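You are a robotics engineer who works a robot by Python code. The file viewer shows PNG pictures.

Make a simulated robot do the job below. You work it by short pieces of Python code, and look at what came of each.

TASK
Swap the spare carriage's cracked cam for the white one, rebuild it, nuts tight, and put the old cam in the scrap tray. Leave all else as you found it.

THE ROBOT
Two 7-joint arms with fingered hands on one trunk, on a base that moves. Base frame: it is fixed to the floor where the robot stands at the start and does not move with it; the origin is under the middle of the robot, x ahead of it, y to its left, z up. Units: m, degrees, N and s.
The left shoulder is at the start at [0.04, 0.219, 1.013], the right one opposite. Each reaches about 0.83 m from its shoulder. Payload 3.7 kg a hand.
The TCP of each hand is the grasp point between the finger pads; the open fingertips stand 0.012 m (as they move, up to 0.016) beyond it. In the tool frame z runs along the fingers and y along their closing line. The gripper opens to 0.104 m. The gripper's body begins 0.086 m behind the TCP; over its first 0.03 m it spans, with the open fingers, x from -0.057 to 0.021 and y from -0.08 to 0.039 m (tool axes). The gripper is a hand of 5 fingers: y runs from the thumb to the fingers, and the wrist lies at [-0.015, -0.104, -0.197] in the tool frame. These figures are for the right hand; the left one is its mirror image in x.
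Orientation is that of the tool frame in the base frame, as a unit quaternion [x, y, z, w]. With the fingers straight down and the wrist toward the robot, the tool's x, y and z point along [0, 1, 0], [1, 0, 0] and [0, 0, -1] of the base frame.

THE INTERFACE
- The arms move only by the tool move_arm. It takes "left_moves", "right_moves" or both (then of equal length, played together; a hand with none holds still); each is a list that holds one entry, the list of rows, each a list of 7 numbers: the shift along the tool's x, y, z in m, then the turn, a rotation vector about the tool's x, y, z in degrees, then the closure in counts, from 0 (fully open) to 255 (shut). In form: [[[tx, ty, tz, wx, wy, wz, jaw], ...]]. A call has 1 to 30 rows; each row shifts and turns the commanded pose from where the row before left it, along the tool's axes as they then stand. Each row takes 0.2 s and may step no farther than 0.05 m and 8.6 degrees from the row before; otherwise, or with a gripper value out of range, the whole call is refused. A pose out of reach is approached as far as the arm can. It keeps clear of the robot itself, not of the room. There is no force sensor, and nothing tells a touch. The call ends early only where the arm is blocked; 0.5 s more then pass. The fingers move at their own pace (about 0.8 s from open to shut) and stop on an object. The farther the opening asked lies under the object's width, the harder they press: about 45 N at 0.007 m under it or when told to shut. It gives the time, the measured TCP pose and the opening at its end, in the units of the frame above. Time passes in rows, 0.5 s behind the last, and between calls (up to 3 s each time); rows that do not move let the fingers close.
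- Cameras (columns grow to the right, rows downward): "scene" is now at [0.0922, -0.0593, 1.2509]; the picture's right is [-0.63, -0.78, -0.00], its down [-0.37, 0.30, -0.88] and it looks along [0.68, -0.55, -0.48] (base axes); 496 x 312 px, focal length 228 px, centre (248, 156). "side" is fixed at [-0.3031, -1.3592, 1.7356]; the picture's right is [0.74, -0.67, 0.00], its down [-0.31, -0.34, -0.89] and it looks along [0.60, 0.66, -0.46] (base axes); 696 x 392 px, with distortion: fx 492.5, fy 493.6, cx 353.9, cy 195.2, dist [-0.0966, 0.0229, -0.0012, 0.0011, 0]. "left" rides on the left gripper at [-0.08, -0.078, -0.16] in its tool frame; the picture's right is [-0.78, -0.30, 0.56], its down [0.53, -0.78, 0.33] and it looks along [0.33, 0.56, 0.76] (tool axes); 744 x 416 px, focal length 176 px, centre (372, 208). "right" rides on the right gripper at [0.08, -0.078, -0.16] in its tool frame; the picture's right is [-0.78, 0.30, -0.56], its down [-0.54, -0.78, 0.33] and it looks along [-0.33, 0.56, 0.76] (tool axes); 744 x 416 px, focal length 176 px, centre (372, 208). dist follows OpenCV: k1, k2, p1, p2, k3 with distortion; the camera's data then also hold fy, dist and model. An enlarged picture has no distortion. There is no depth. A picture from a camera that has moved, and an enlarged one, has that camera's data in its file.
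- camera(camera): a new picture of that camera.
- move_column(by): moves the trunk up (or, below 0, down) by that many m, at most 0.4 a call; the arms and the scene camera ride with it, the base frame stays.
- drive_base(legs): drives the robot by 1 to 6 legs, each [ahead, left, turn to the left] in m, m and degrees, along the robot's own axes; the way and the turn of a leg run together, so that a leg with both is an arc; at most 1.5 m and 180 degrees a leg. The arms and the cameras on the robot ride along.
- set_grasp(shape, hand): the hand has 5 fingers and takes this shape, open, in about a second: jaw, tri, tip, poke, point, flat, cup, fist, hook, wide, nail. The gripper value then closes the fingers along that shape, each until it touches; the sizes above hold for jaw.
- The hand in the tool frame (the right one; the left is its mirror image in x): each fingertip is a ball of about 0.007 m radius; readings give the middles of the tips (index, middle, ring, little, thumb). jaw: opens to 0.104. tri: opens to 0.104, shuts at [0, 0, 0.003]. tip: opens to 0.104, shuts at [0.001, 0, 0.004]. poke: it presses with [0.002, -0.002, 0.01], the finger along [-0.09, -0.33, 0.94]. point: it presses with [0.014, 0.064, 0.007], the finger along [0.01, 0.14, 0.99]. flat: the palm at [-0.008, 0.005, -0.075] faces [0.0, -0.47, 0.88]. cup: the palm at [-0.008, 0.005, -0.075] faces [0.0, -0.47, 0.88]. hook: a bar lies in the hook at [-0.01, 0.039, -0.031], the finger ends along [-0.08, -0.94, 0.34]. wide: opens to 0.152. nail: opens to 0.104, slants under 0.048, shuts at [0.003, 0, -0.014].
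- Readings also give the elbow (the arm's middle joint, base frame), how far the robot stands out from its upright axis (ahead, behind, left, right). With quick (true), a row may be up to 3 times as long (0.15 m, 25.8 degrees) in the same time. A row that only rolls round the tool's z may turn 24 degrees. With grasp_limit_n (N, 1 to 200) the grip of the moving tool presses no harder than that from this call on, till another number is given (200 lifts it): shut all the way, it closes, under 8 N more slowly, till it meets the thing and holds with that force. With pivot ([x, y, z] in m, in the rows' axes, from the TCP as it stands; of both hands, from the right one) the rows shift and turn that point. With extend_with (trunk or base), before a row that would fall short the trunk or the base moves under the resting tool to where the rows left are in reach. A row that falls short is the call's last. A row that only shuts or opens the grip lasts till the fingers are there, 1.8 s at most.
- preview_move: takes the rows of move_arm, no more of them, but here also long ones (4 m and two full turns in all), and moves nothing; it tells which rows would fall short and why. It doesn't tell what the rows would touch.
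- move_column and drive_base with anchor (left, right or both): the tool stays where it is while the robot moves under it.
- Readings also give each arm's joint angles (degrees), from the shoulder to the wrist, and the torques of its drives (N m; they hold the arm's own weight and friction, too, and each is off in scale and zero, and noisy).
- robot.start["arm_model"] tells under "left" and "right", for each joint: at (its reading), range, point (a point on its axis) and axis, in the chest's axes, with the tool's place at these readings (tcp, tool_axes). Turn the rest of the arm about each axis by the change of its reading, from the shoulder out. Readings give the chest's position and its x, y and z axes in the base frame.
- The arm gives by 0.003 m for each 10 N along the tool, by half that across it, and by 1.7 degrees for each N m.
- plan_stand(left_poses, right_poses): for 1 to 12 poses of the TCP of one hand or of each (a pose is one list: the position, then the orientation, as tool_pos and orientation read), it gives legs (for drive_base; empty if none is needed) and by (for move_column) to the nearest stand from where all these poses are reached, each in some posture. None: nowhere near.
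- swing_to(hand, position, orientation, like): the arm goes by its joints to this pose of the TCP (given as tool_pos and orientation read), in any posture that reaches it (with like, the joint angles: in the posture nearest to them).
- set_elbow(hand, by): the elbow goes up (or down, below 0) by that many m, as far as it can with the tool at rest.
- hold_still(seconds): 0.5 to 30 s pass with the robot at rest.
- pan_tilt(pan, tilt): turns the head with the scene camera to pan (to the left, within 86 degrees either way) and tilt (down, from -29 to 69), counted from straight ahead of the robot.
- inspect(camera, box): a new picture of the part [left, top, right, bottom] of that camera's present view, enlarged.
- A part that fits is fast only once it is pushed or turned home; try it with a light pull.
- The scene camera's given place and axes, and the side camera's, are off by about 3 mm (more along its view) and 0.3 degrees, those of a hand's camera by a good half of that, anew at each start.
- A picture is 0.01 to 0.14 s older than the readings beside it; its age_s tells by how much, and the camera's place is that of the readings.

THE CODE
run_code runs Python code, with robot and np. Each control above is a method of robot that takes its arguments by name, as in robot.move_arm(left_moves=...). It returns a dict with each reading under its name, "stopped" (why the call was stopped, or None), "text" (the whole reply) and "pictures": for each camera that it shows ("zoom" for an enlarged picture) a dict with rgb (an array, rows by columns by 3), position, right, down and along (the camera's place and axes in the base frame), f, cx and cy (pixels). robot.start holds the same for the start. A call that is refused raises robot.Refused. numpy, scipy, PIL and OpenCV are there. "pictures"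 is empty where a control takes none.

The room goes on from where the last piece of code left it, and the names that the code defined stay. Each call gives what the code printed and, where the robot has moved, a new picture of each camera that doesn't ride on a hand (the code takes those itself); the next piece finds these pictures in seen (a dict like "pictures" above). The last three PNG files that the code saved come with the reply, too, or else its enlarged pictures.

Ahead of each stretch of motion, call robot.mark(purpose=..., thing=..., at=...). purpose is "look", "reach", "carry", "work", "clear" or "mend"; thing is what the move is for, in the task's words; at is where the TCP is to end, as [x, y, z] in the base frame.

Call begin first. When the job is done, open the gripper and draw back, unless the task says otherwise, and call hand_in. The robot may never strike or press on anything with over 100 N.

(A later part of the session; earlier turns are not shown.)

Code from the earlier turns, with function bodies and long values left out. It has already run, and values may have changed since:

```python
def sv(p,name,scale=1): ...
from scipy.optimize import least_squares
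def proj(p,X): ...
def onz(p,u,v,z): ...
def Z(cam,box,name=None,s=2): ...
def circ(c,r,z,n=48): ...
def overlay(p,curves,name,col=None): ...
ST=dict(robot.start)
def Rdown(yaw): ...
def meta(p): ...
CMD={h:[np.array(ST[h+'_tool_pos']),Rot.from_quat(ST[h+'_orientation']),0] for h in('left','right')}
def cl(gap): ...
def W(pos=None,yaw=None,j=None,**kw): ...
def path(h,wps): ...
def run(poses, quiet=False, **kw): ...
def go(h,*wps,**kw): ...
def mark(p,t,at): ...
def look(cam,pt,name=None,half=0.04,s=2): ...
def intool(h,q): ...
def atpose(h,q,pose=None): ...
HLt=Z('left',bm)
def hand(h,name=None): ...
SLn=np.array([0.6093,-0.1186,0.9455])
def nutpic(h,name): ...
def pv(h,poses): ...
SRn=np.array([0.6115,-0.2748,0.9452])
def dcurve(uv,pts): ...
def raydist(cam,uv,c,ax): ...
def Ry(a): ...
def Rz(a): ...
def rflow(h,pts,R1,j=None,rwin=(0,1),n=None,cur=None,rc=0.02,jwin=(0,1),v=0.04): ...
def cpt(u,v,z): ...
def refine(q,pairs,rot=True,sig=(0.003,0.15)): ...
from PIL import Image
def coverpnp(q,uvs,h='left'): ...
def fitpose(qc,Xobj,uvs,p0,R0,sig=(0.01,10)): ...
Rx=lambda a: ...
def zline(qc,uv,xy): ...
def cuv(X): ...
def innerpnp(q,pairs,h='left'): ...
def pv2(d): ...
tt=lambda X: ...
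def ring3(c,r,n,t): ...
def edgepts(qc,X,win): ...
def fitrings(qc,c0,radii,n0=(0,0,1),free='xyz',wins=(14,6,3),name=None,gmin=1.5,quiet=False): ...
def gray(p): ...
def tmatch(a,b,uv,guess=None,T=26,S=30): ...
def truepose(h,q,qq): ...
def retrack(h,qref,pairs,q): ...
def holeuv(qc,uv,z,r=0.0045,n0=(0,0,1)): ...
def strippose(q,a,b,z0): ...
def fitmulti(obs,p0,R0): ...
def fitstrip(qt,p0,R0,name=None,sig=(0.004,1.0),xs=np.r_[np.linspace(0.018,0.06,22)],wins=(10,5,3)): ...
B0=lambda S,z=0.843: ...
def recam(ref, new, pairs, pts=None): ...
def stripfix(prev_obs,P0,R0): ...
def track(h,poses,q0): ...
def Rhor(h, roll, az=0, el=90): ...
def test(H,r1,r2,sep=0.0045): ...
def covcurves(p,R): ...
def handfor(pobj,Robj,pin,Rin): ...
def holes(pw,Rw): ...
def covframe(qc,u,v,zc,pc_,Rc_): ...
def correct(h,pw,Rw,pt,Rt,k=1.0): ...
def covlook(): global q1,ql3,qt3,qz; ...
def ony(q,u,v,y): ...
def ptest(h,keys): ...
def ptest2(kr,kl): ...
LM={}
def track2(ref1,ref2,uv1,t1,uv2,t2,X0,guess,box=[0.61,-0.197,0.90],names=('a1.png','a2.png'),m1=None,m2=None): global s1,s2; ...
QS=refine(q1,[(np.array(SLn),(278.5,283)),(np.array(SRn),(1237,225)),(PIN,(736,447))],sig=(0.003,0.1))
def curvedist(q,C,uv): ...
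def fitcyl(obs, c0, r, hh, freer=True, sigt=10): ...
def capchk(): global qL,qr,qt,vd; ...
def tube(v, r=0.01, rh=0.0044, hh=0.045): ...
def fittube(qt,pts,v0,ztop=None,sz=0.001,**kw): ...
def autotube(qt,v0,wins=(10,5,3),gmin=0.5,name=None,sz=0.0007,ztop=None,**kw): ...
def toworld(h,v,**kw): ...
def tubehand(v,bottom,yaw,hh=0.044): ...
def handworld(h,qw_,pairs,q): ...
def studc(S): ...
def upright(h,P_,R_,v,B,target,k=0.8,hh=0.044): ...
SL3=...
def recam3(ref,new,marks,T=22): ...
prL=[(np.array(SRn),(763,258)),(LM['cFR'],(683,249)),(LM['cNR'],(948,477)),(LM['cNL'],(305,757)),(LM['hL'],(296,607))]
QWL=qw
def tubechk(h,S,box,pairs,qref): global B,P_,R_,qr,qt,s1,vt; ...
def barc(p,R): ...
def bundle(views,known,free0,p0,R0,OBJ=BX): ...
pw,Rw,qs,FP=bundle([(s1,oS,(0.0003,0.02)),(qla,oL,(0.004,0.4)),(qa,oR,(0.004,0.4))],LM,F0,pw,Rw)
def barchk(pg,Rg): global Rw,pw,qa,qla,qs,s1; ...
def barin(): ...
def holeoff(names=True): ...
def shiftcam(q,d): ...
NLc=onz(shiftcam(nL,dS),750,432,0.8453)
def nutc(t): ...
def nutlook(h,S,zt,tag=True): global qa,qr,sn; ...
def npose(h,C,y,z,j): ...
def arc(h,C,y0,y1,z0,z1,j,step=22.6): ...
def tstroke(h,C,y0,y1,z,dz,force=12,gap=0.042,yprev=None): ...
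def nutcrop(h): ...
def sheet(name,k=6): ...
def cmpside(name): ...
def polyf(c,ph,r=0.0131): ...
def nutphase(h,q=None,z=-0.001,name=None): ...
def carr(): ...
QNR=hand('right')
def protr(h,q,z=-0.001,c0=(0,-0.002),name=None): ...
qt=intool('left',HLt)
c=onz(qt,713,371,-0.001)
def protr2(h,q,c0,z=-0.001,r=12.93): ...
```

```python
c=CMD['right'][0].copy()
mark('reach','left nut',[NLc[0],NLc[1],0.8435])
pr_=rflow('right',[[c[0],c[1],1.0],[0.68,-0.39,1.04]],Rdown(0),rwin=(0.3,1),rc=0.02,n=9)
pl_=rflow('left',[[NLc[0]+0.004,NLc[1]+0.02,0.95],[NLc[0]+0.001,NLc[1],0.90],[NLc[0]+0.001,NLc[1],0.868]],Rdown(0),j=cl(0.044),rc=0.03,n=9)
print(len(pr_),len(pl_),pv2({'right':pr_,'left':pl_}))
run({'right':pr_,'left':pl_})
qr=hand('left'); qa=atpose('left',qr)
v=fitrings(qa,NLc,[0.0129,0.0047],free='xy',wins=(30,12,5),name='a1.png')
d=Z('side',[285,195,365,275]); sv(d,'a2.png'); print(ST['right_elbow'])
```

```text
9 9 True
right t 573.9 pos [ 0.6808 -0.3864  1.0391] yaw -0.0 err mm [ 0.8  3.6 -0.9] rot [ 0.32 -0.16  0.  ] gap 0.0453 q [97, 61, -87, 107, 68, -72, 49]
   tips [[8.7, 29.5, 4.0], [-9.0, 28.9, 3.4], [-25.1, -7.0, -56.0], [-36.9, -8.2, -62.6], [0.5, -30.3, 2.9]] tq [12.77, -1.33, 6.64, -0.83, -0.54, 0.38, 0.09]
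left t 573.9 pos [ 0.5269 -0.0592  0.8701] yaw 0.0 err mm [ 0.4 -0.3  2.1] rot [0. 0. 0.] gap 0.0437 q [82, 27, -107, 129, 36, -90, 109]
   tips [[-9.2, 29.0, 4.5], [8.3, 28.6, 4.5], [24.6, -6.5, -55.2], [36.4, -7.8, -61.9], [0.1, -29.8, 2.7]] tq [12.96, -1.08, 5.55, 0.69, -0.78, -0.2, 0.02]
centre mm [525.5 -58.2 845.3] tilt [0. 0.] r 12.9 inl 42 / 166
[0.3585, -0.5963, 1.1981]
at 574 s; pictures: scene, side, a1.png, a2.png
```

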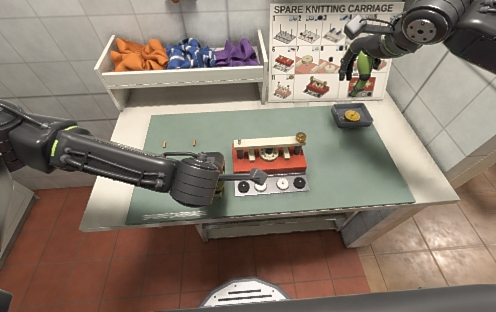

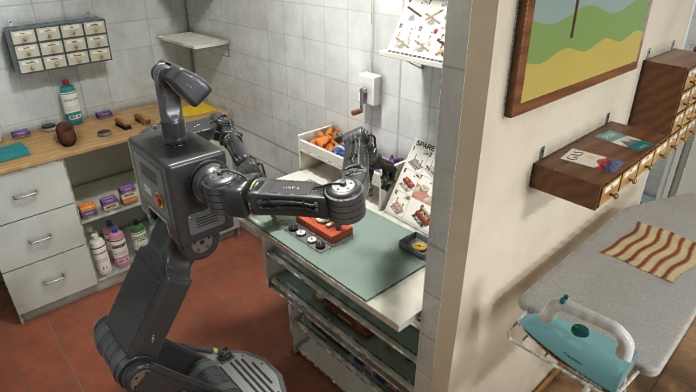

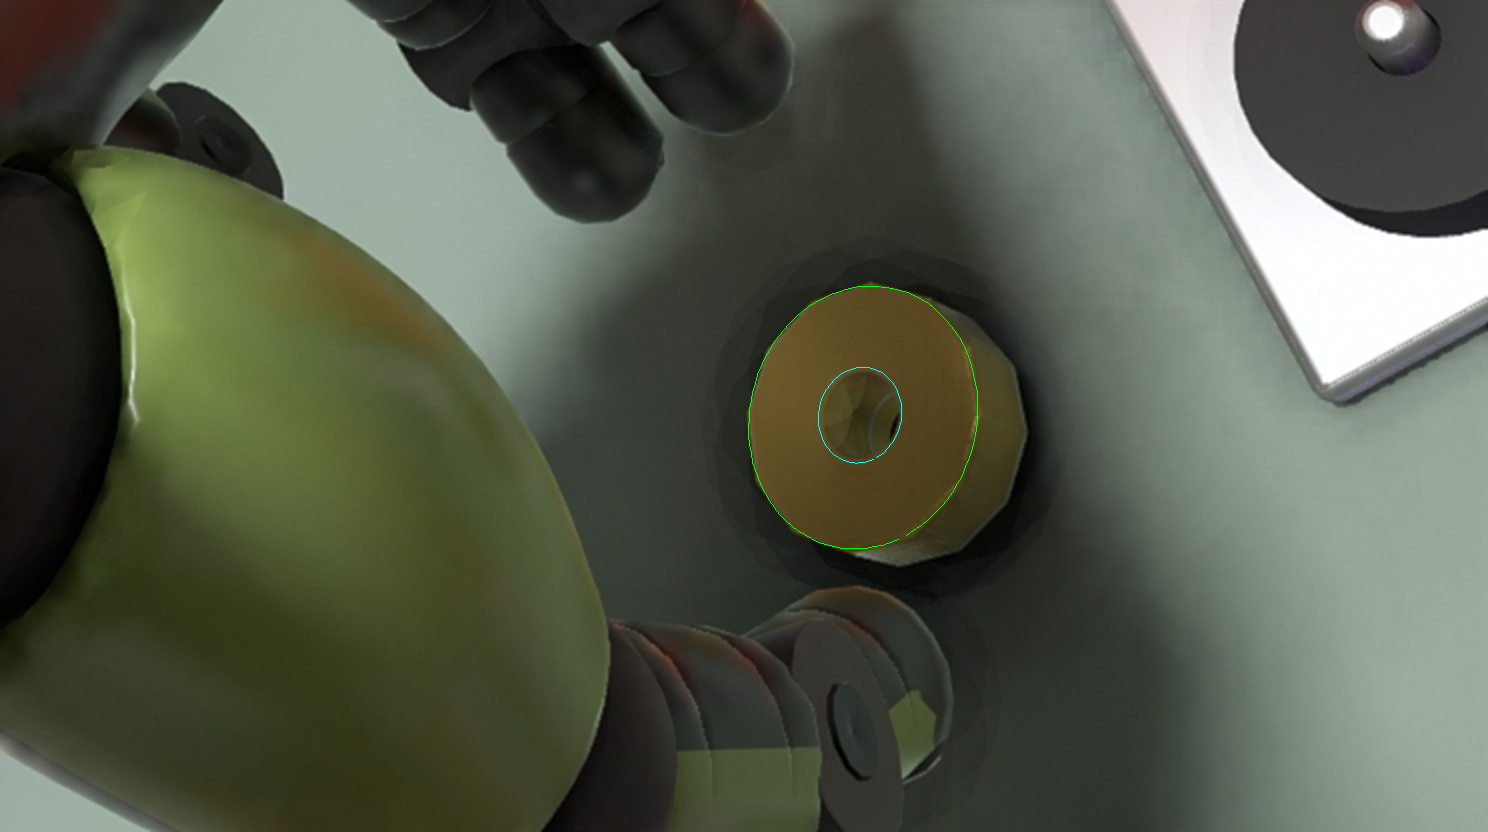

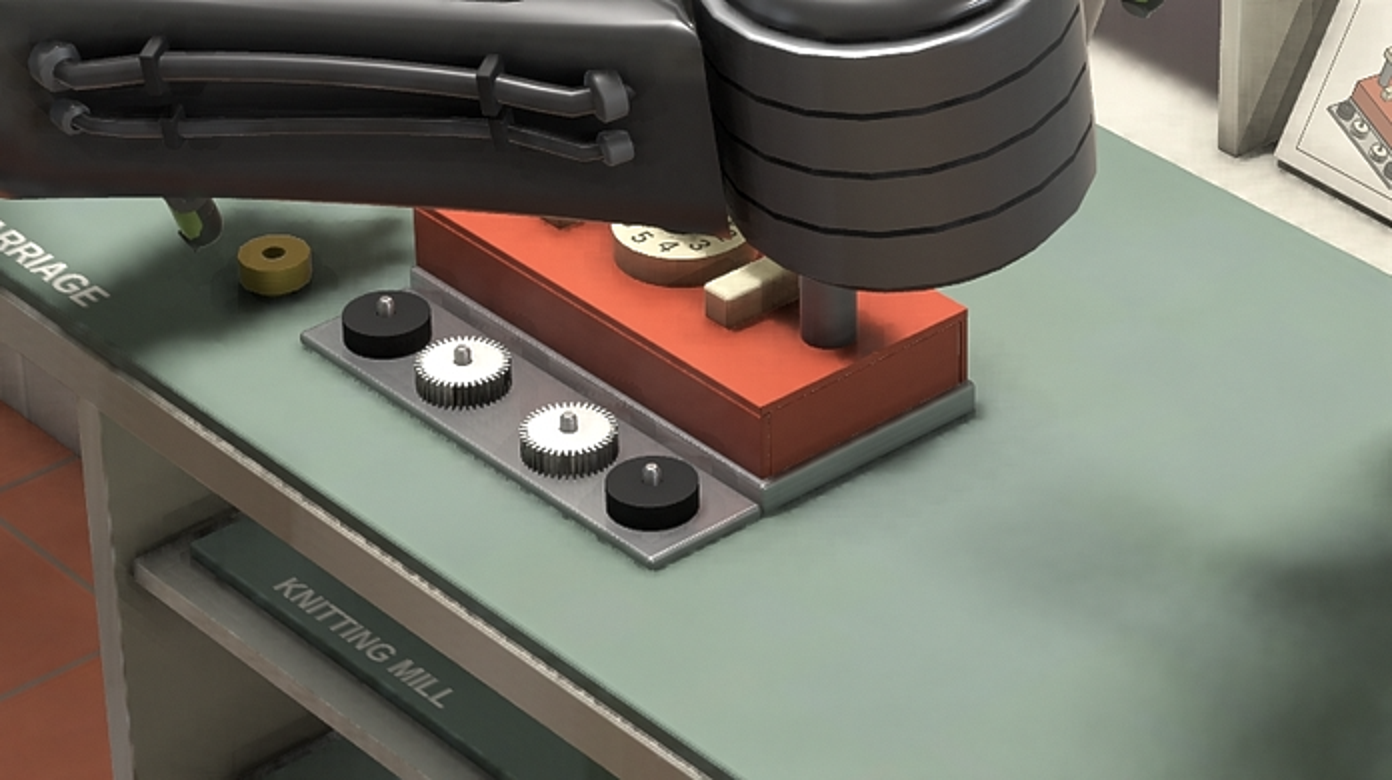

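```python
s1=recam3(QS,look('scene',[0.61,-0.197,0.90],None,half=0.1),SL3)
overlay(s1,[circ(SLn,0.003,SLn[2]),circ(SRn,0.003,SRn[2]),circ(SLn,0.01,0.872)],'a2.png')
QRS=look('right',SLn+[0,0,-0.005],None,half=0.03); overlay(QRS,[circ(SLn,0.003,SLn[2]),circ(SLn,0.004,0.929)],'a3.png')
go('left',W([0.5268,-0.0583,0.853],n=2),W([0.5268,-0.0583,0.8428],j=cl(0.038),n=2),W(j=255,n=1),W(n=2),grasp_limit_n=12)
qr=hand('left'); qt=intool('left',qr)
vn=fitrings(qt,np.array([0,-0.0015,-0.002]),[0.0129,0.0047],free='xy',wins=(25,12,5),name='a1.png')
```

```text
9 marks refine [-0.2  1.  -1.9] [-0.    0.    0.02] res px [ 0.2  0.3 -0.2 -0.1  0.4  0.9  0.2 -0.2 -0.2 -0.5 -0.3 -0.8 -0.3 -0.
  0.2 -0.   0.1  0.4]
left t 576.8 pos [ 0.5271 -0.0578  0.8415] yaw 0.0 err mm [ 0.3  0.5 -1.3] rot [0. 0. 0.] gap 0.0208 q [79, 27, -110, 127, 31, -88, 109]
   tips [[-8.8, 15.4, 3.7], [7.8, 15.0, 2.8], [24.8, -7.1, -59.2], [36.0, -7.2, -66.0], [0.0, -19.3, 2.6]] tq [12.15, -1.39, 5.69, 0.19, -0.76, -0.16, 0.04]
centre mm [ 1.5 -0.1 -2. ] tilt [0. 0.] r 12.9 inl 38 / 87
at 577 s; pictures: scene, side, a2.png, a3.png, a1.png
```

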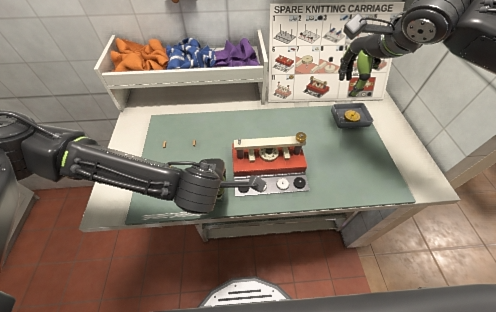

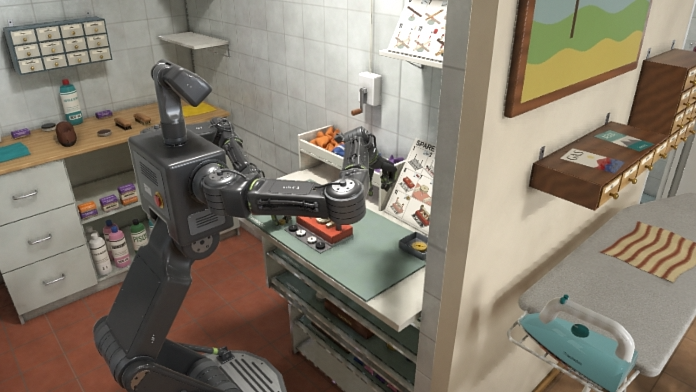

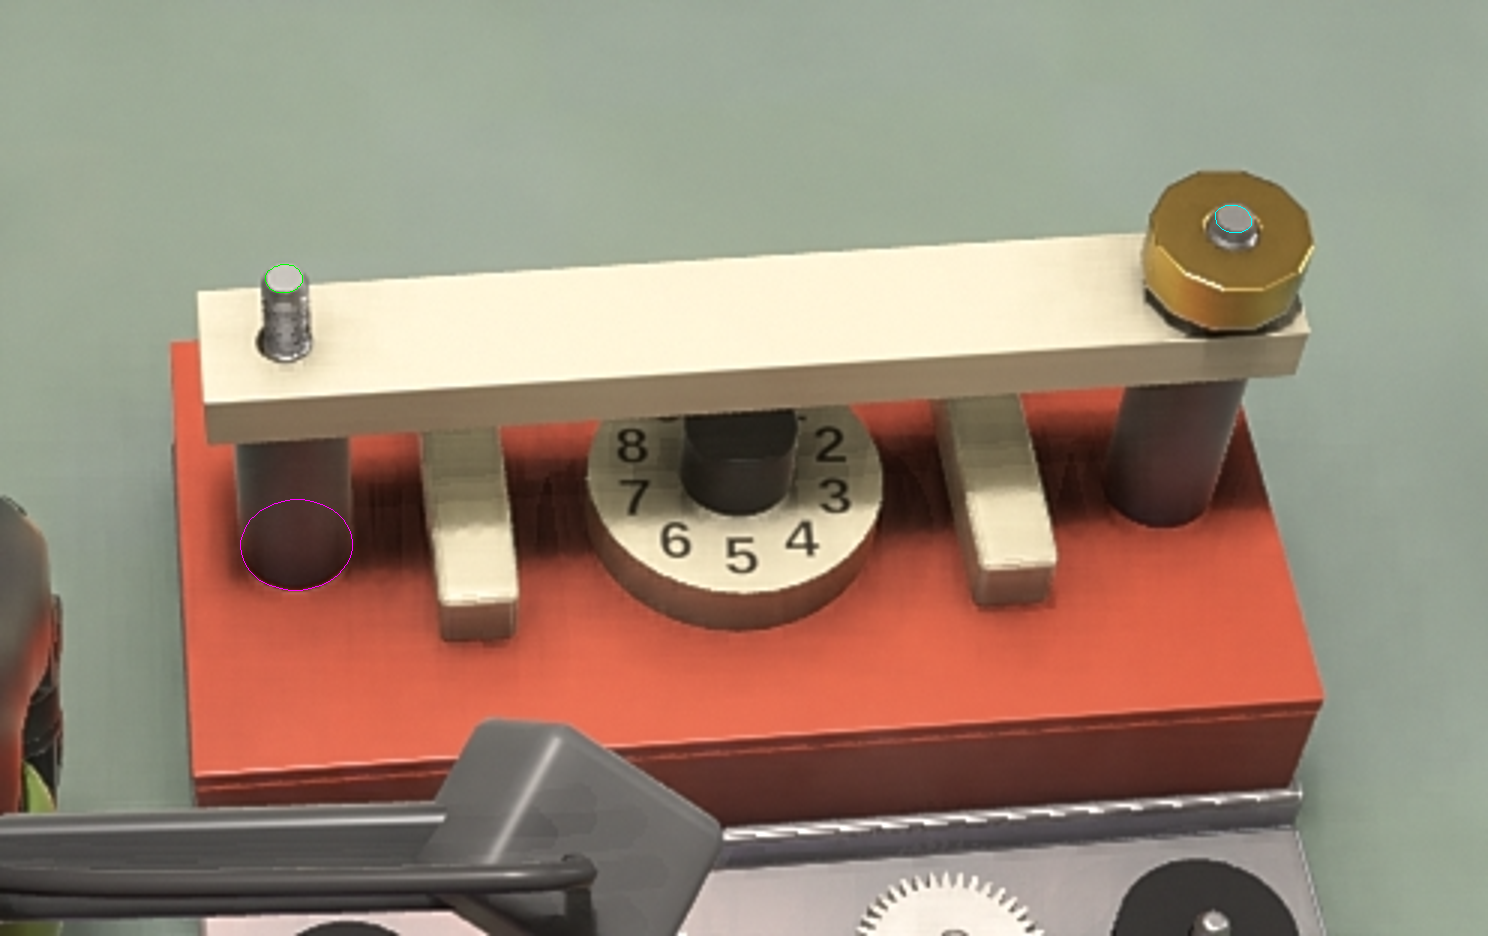

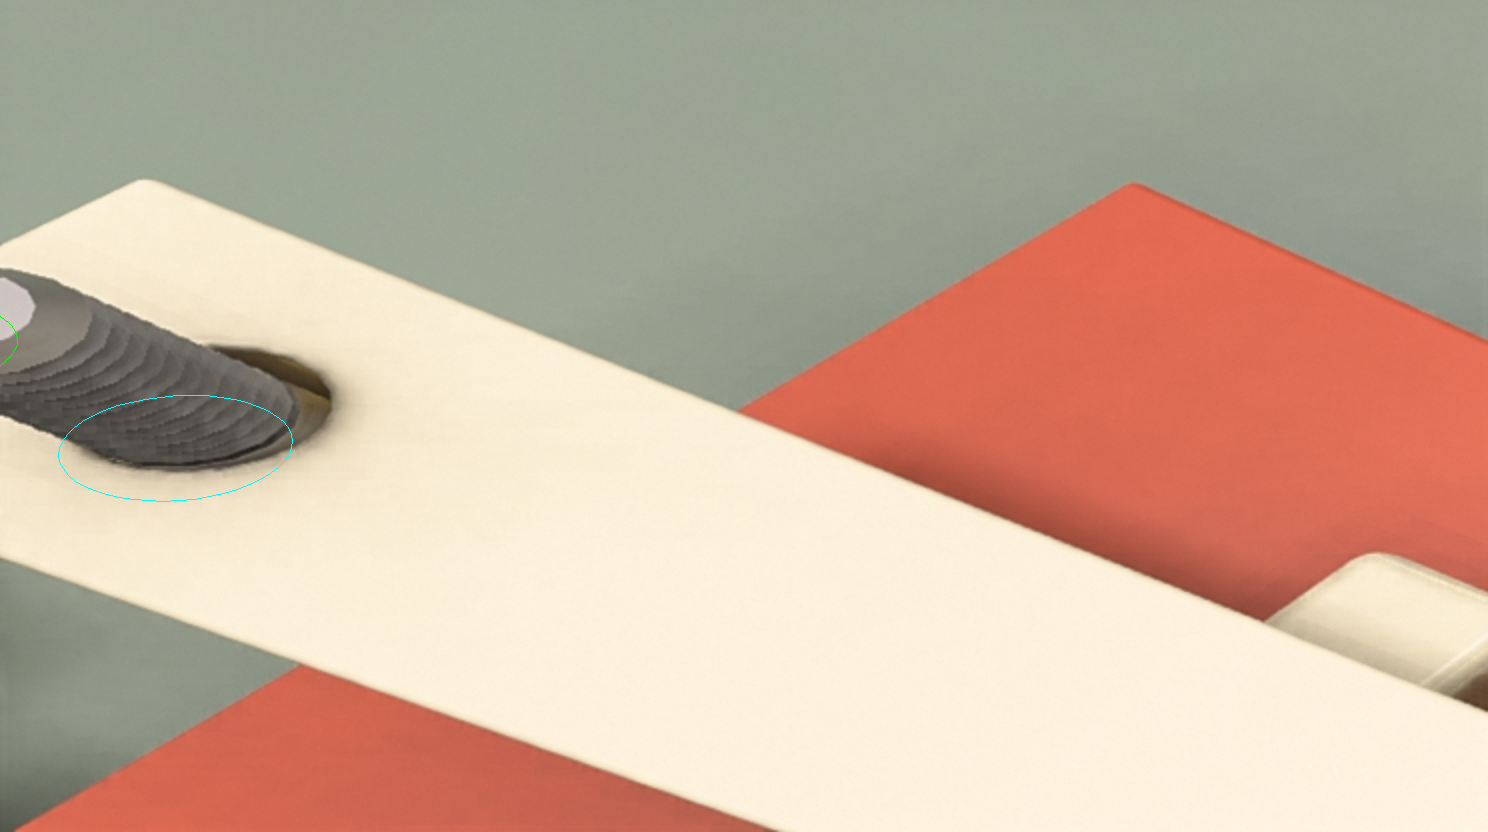

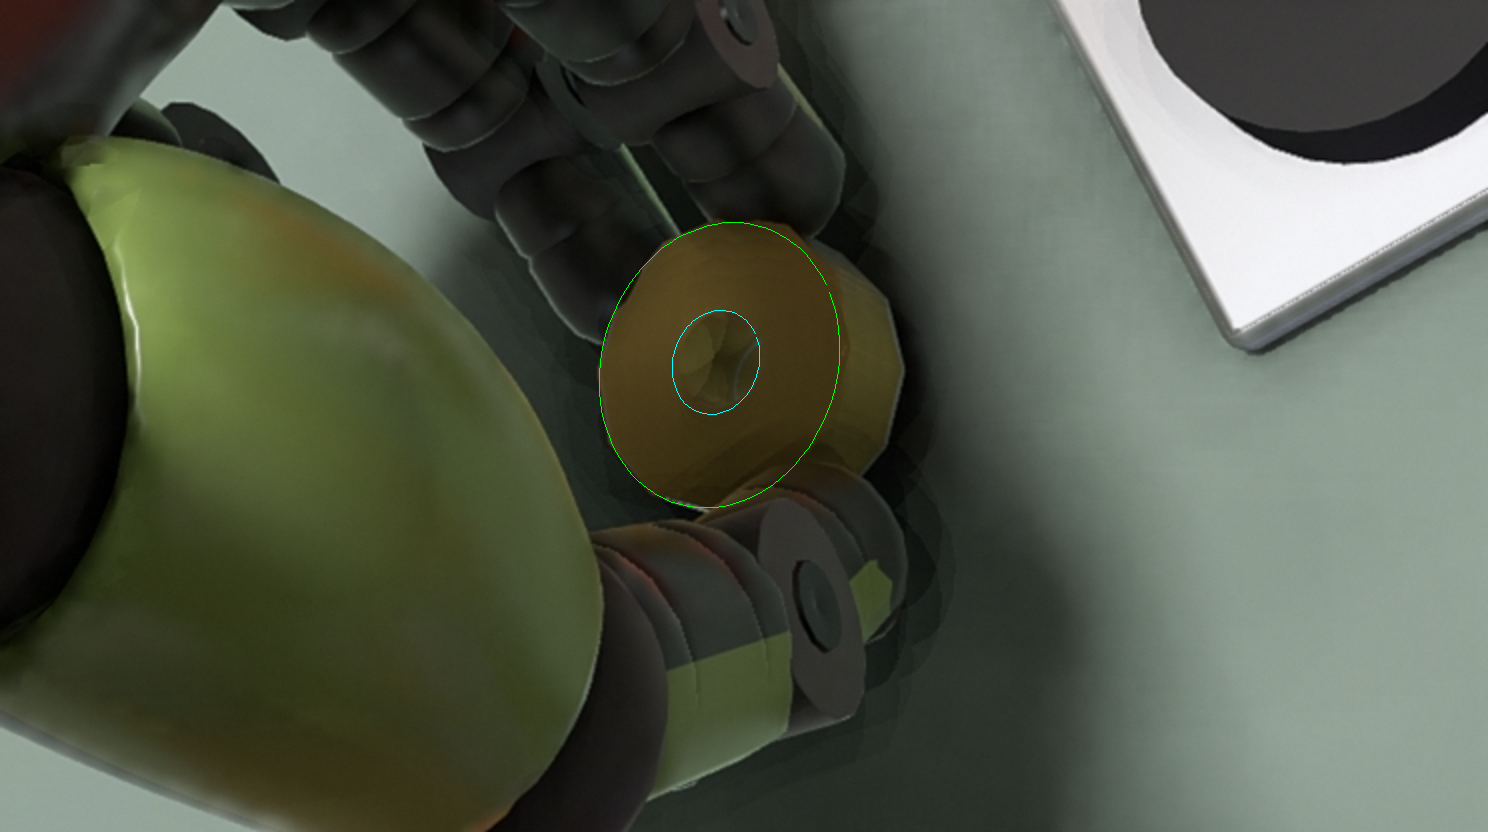

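```python
vn=fitrings(qt,np.array([0.0007,-0.0009,-0.0033]),[0.0129,0.0047],free='xy',wins=(12,5))
R0=Rdown(0); top=np.array([SLn[0],SLn[1],SLn[2]+0.0045+0.0143])
pt=top-R0.apply(vn[:3])+[-0.0015,0.001,-0.001]; print(pt)
mark('carry','left nut',[pt[0],pt[1],0.945])
c=CMD['left'][0].copy()
ps=path('left',[W(c+[0,0,0.012],n=2)])
ps+=rflow('left',[[c[0],c[1],0.975],[pt[0]-0.004,pt[1]+0.003,0.975],pt],R0,rc=0.025,v=0.03,cur=ps[-1])
print(pv('left',ps)); run({'left':ps})
qr=hand('left'); qt=intool('left',qr); qa=atpose('left',qr)
vn=fitrings(qt,vn[:3],[0.0129,0.0047],free='xy',wins=(12,5))
vb=fitrings(qa,np.array([SLn[0],SLn[1],0.872]),[0.01],free='xy',wins=(30,12,5),gmin=0.8); print('spacer',(vb[:3]-SLn)*1000)
Nw=CMD['left'][0]+CMD['left'][1].apply(vn[:3]); print('nut - spacer',((Nw-vb[:3])*1000).round(1))
overlay(qa,[circ(vb,0.01,0.872),circ(vb,0.004,0.929),circ(vb,0.0047,Nw[2]),circ(vb,0.0129,Nw[2])],'a1.png')
s1=recam3(QS,look('scene',[0.61,-0.197,0.90],None,half=0.1),SL3); overlay(s1,nutc(top)+[circ(SLn,0.004,0.929)],'a2.png')
sv(Z('right',[0,130,130,260]),'a3.png')
```

```text
centre mm [ 0.7 -0.9 -3.3] tilt [0. 0.] r 12.9 inl 37 / 92
[ 0.6086562  -0.11828915  0.96      ]
True
left t 579.8 pos [ 0.6086 -0.1189  0.9595] yaw 0.0 err mm [-0.1 -0.6 -0.5] rot [0.08 0.08 0.  ] gap 0.0183 q [93, 18, -96, 111, 53, -87, 96]
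   tips [[-8.8, 15.4, 3.7], [7.8, 15.0, 2.8], [24.7, -4.9, -65.4], [36.8, -5.7, -70.5], [1.0, -18.5, 4.0]] tq [15.0, 0.06, 6.74, -0.75, -1.0, -0.07, 0.13]
centre mm [ 0.7 -1.7 -3.3] tilt [0. 0.] r 12.9 inl 44 / 109
centre mm [ 608.7 -118.6  872. ] tilt [0. 0.] r 10.0 inl 12 / 29
spacer [-6.33321686e-01  3.71088363e-02 -7.35000000e+01]
nut - spacer [-1.7  1.  91.3]
8 marks refine [-0.3  0.8 -2.1] [-0.   -0.    0.02] res px [ 0.1  0.7 -0.3  0.2 -0.4 -1.3  0.  -0.5  0.2  0.2  0.   0.1  0.1  0.5
  0.2  0.4]
at 580 s; pictures: scene, side, a1.png, a2.png, a3.png
```

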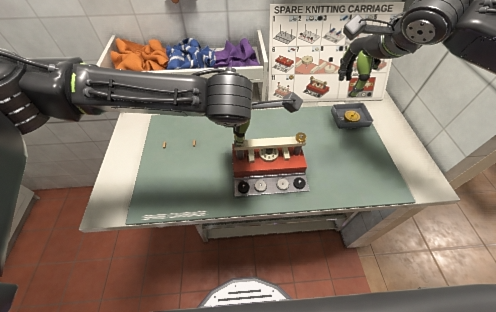

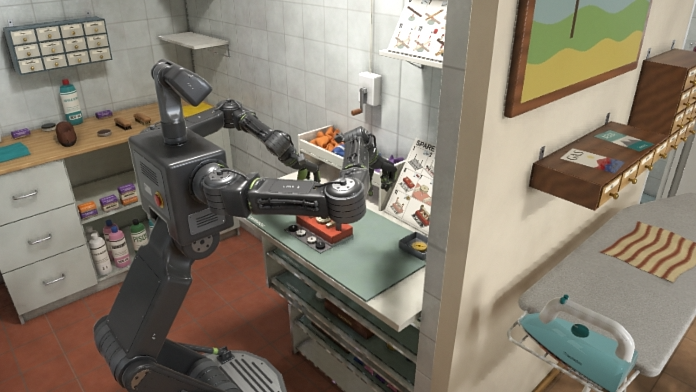

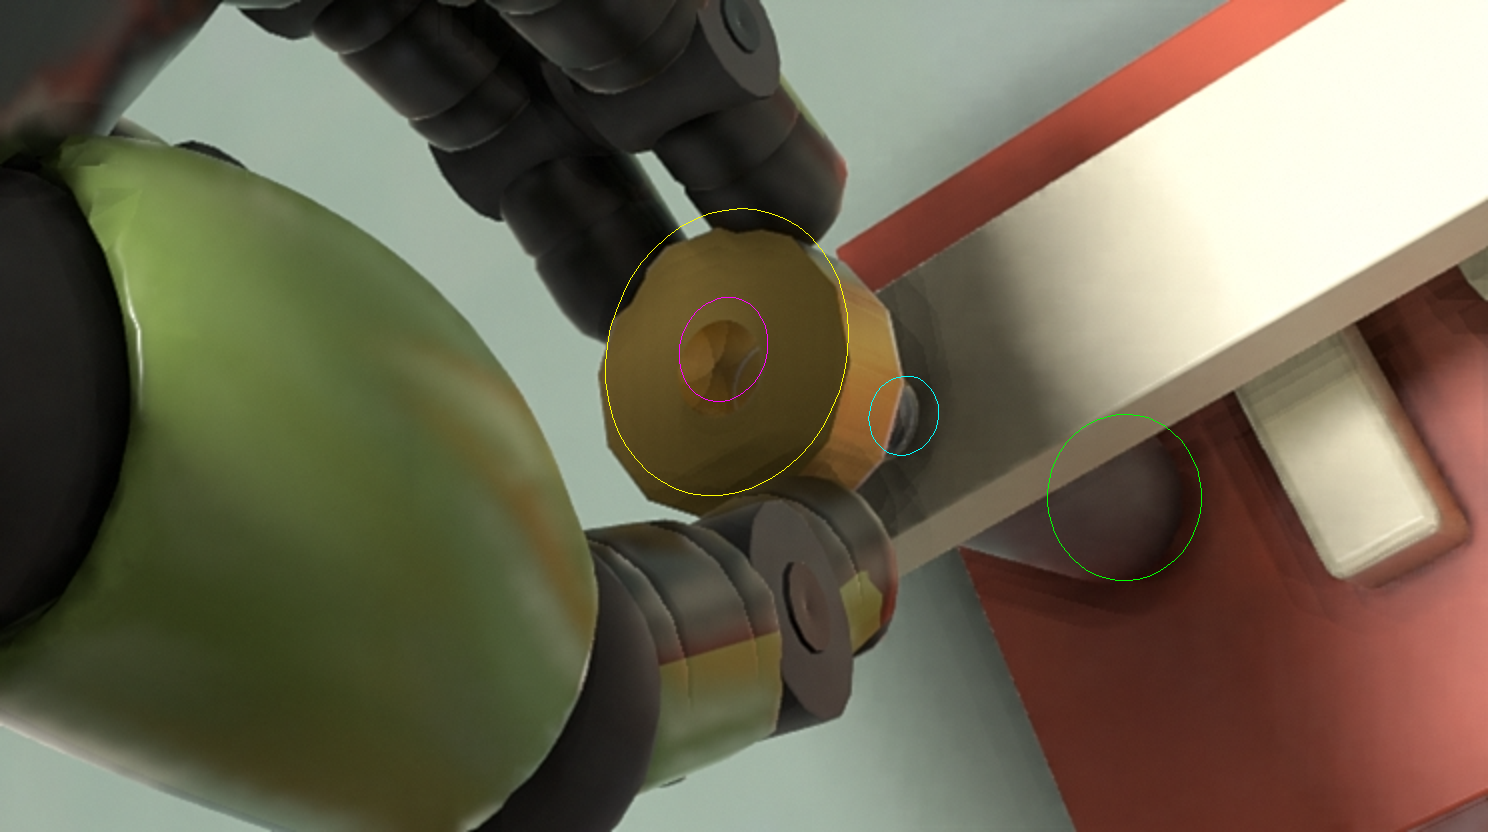

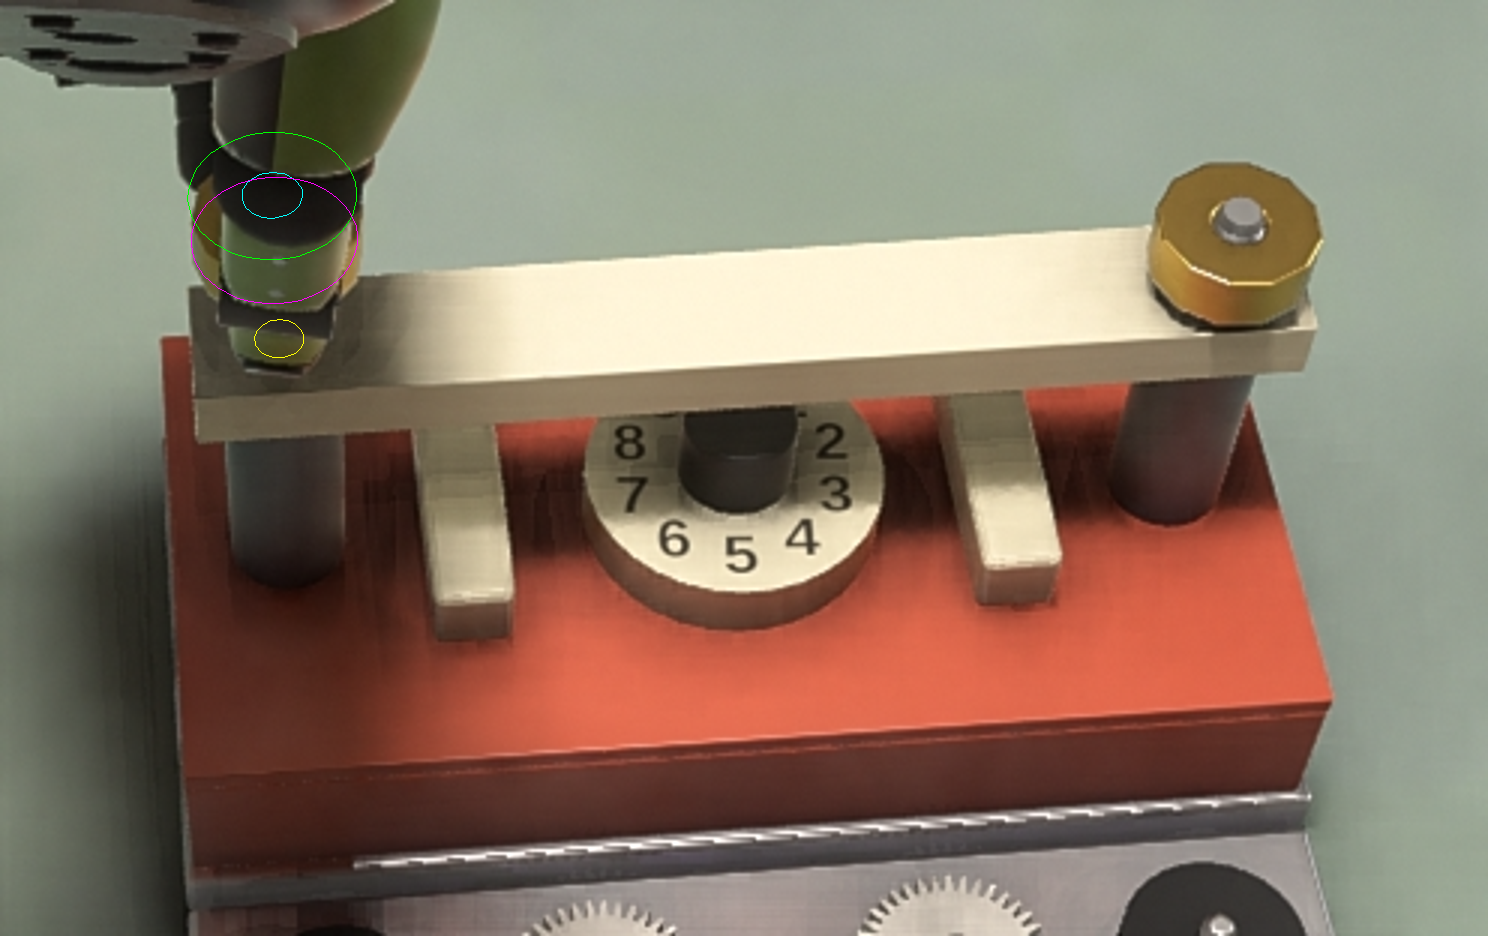

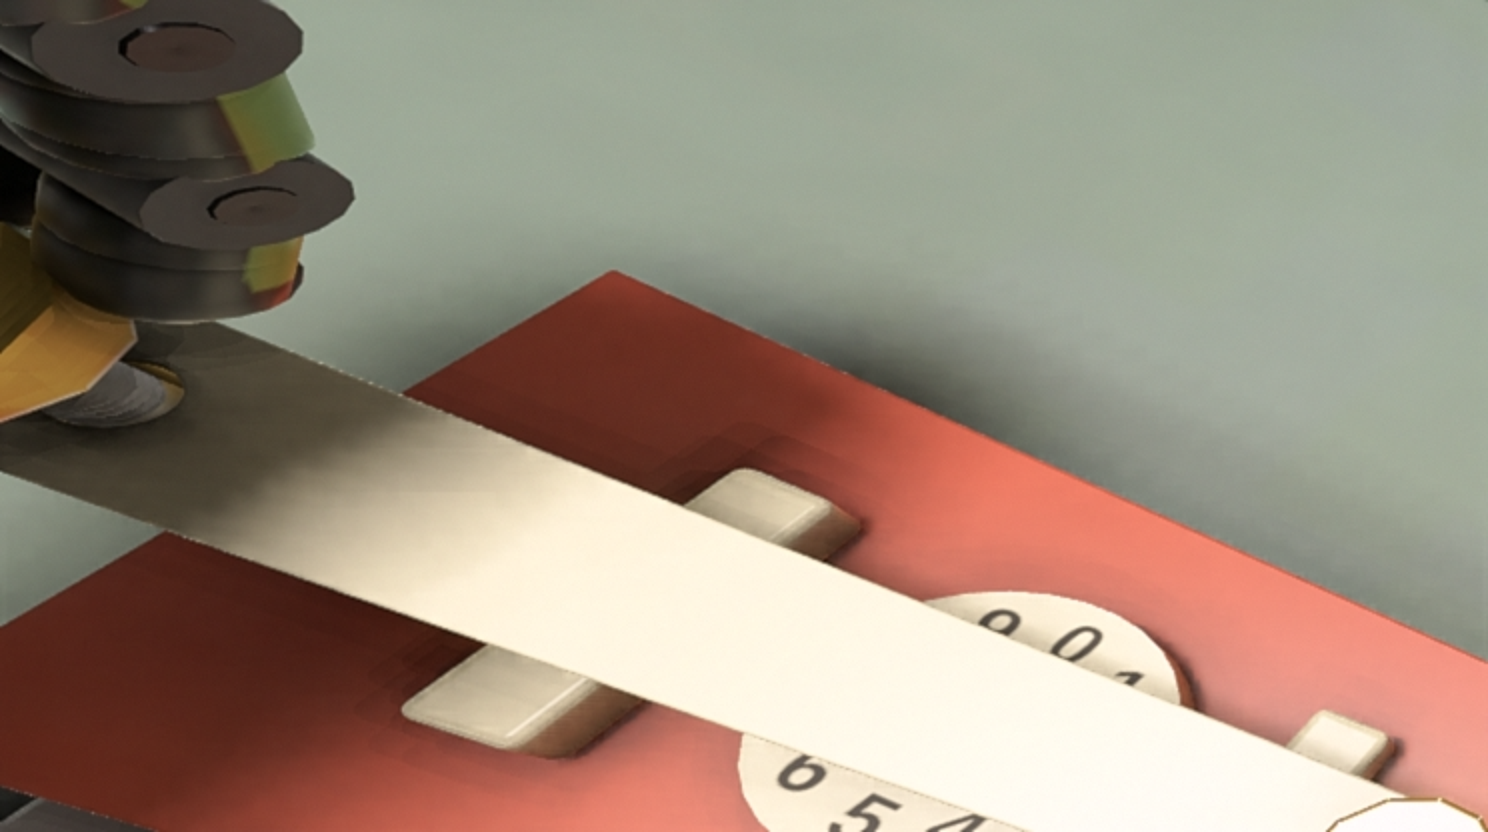

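```python
qw=Z('left',[344,110,704,312]); qw['raw']=meta(qw); qaw=atpose('left',qw); a,b=gray(QWL),gray(qw); new=[]
for X,uv in prL[1:4]:
    w,mx=tmatch(a,b,uv,proj(qaw,X)[0],T=16,S=24); print(X,w,mx)
    if w is not None and mx>0.75: new.append((X,w))
overlay(qaw,[circ(LM[k],0.001,0.872) for k in LM]+[circ(SRn,0.003,SRn[2])]+[circ(FP[k],0.002,FP[k][2]) for k in FP],'a1.png')
```

```text
[ 0.65888793 -0.2933304   0.872     ] (np.float32(655.18787), np.float32(169.71582)) 0.6939201354980469
[ 0.56370023 -0.29455064  0.872     ] (np.float32(955.0304), np.float32(422.99792)) 0.9690153002738953
[ 0.56241849 -0.09856941  0.872     ] (np.float32(266.49426), 713) 0.779548168182373
at 580 s; pictures: a1.png
```

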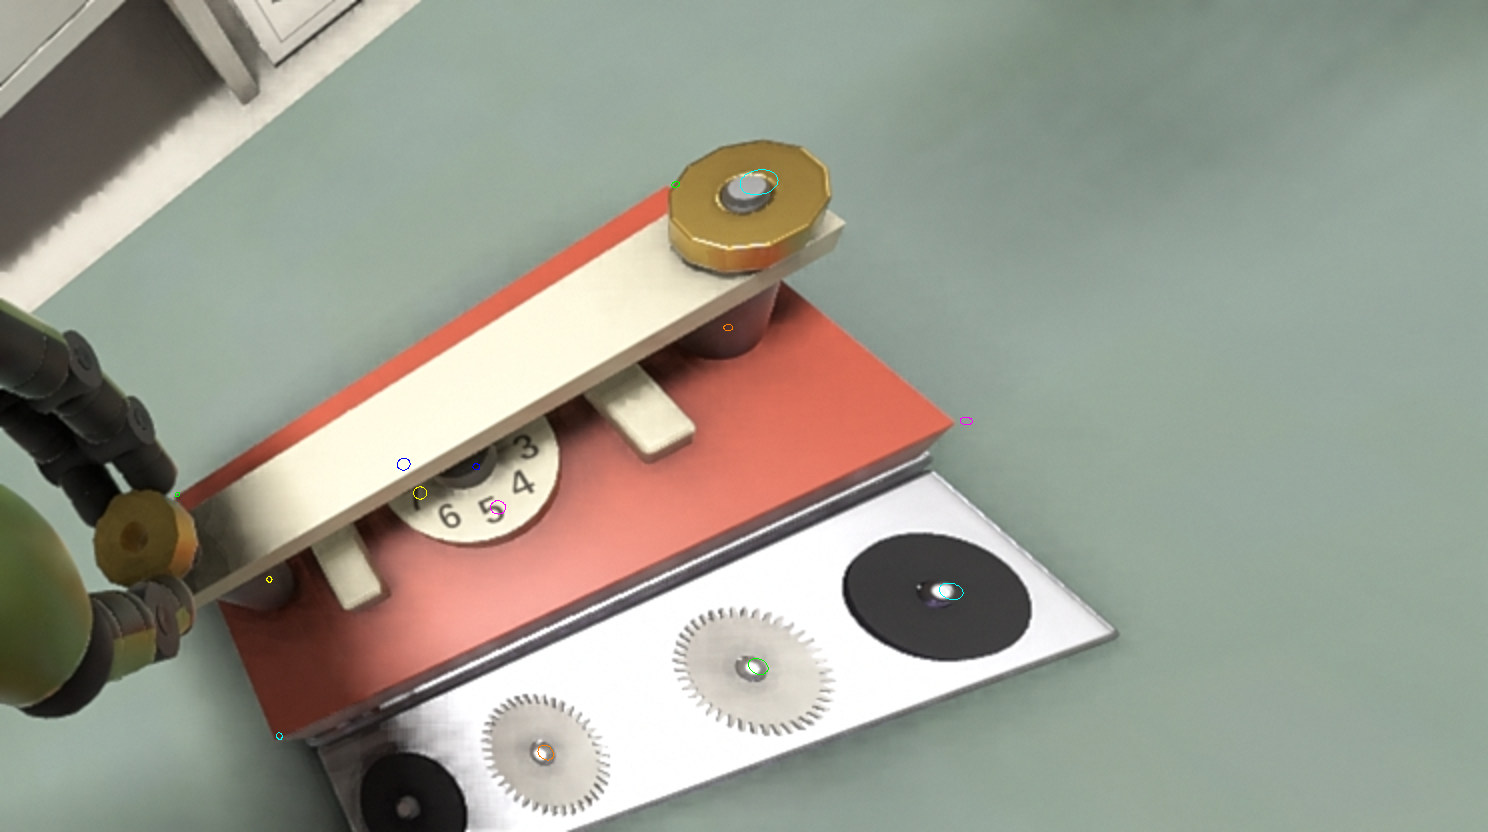

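```python
new=[(LM['cNR'],(955,423)),(LM['cNL'],(275,738)),(LM['cFL'],(174,497)),(LM['cFR'],(668,186)),(SRn,(748,186)),(FP['d5'],(492,510)),(FP['p2'],(541,753)),(FP['p3'],(753,667)),(FP['p4'],(943,591))]
P_,R_=handworld('left',qw,new,qr)
Nw=P_+R_.apply(vn[:3]); print('nut top - stud top',((Nw-SLn)*1000).round(1))
qa2=atpose('left',qr,[P_,R_,255]); overlay(qa2,[circ(SLn,0.01,0.872),circ(SLn,0.004,0.929),circ(SLn,0.0047,Nw[2]),circ(SLn,0.0129,Nw[2])],'a1.png')
```

```text
refine [ 1.3 -0.8 -0.6] [0.05 0.08 0.22] res px [ 1.3 -1.   0.8  0.2  0.1  0.1  0.1  0.7 -0.  -0.2  0.3 -0.7 -0.2  0.7
 -1.5  0.  -0.7  0.5]
true-cmd [-0.  -1.8 -0.1] [ 0.05  0.08 -0.22]
nut top - stud top [-2.4 -0.8 17.7]
at 580 s; pictures: a1.png
```

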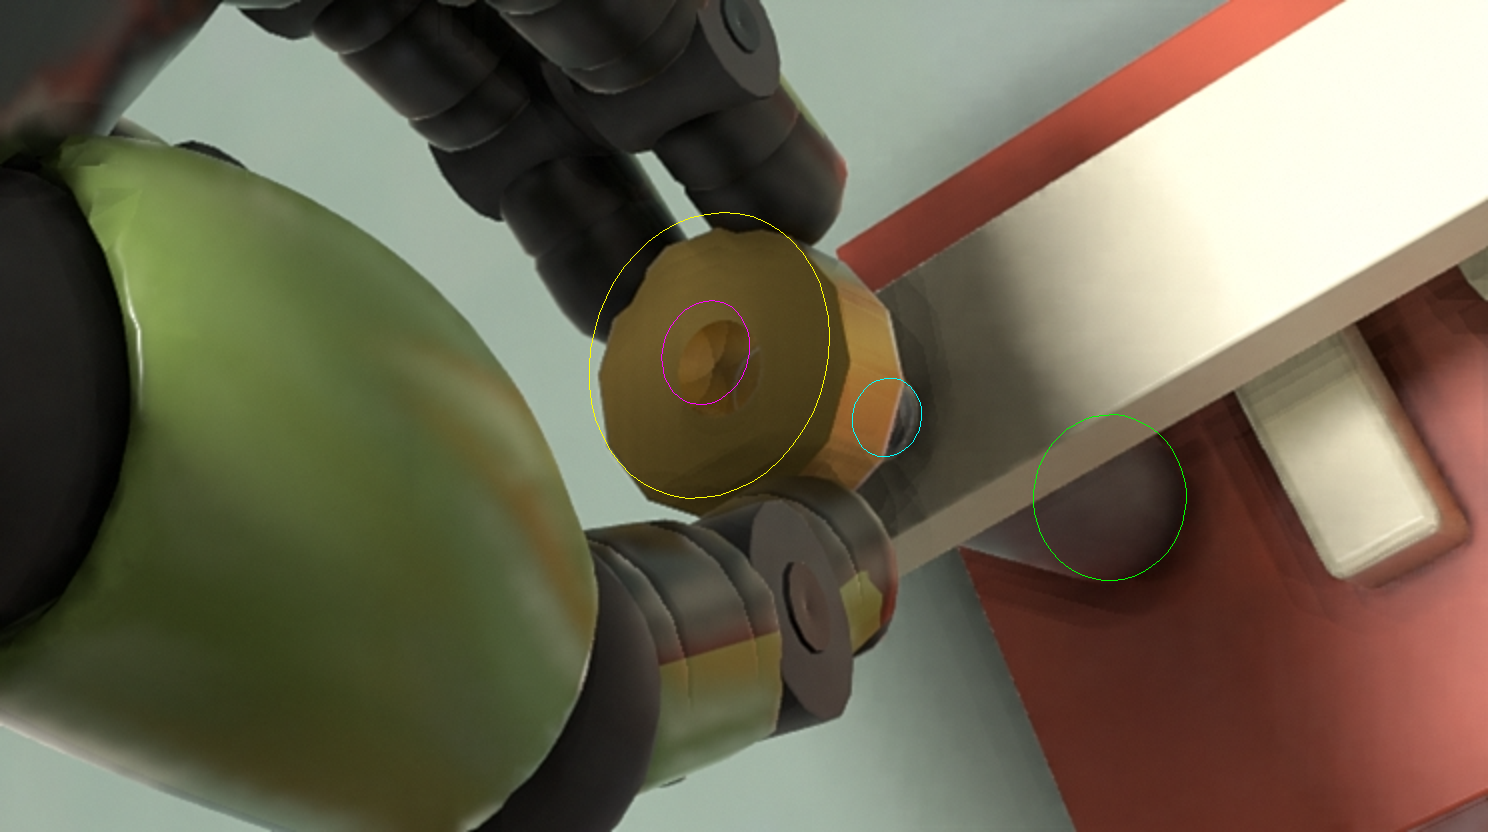

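```python
QWN=qw; prN=new
c=CMD['left'][0].copy()
go('left',W(c+[0.0016,0.0005,-0.001],n=1))
def nutchkL():
    global qr,vn,P_,R_
    qr=hand('left'); qt=intool('left',qr); vn=fitrings(qt,vn[:3],[0.0129,0.0047],free='xy',wins=(12,5))
    qw=Z('left',[344,110,704,312]); qw['raw']=meta(qw); qaw=atpose('left',qw); a,b=gray(QWN),gray(qw); new=[]
    for X,uv in prN:
        w,mx=tmatch(a,b,uv,proj(qaw,X)[0],T=16,S=24)
        if w is not None and mx>0.85: new.append((X,w))
    P_,R_=handworld('left',qw,new,qr); Nw=P_+R_.apply(vn[:3]); print('nut top - stud top',((Nw-SLn)*1000).round(1))
    qa2=atpose('left',qr,[P_,R_,255]); overlay(qa2,[circ(SLn,0.01,0.872),circ(SLn,0.003,SLn[2]),circ(SLn,0.0047,Nw[2]),circ(SLn,0.0129,Nw[2])],'a1.png')
    return Nw-SLn
e=nutchkL()
if np.linalg.norm(e[:2])<0.0009:
    c=CMD['left'][0].copy(); go('left',W(c+[-0.5*e[0],-0.5*e[1],-0.009],n=4)); e=nutchkL()
```

```text
left t 580.6 pos [ 0.6104 -0.1199  0.9593] yaw 0.0 err mm [ 0.1 -2.1  0.3] rot [0. 0. 0.] gap 0.019 q [93, 18, -97, 110, 53, -86, 96]
   tips [[-8.8, 15.4, 3.7], [7.8, 15.0, 2.8], [24.7, -4.9, -65.4], [36.8, -5.7, -70.5], [1.0, -18.5, 4.0]] tq [15.25, -0.18, 7.26, -0.36, -0.81, -0.04, 0.08]
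centre mm [ 0.8 -1.7 -3.3] tilt [0. 0.] r 12.9 inl 45 / 104
refine [ 1.5 -0.8 -1. ] [0.11 0.03 0.03] res px [ 1.7 -0.7  0.9 -0.8  0.5  2.1 -0.8 -0.1  0.4 -0.4  0.5 -1.2 -0.5  0.6
 -1.8  0.3 -0.9  0.8]
true-cmd [-0.1 -2.1  0.3] [-0.04 -0.06 -0.1 ]
nut top - stud top [-0.8 -0.5 17.1]
at 581 s; pictures: scene, side, a1.png
```

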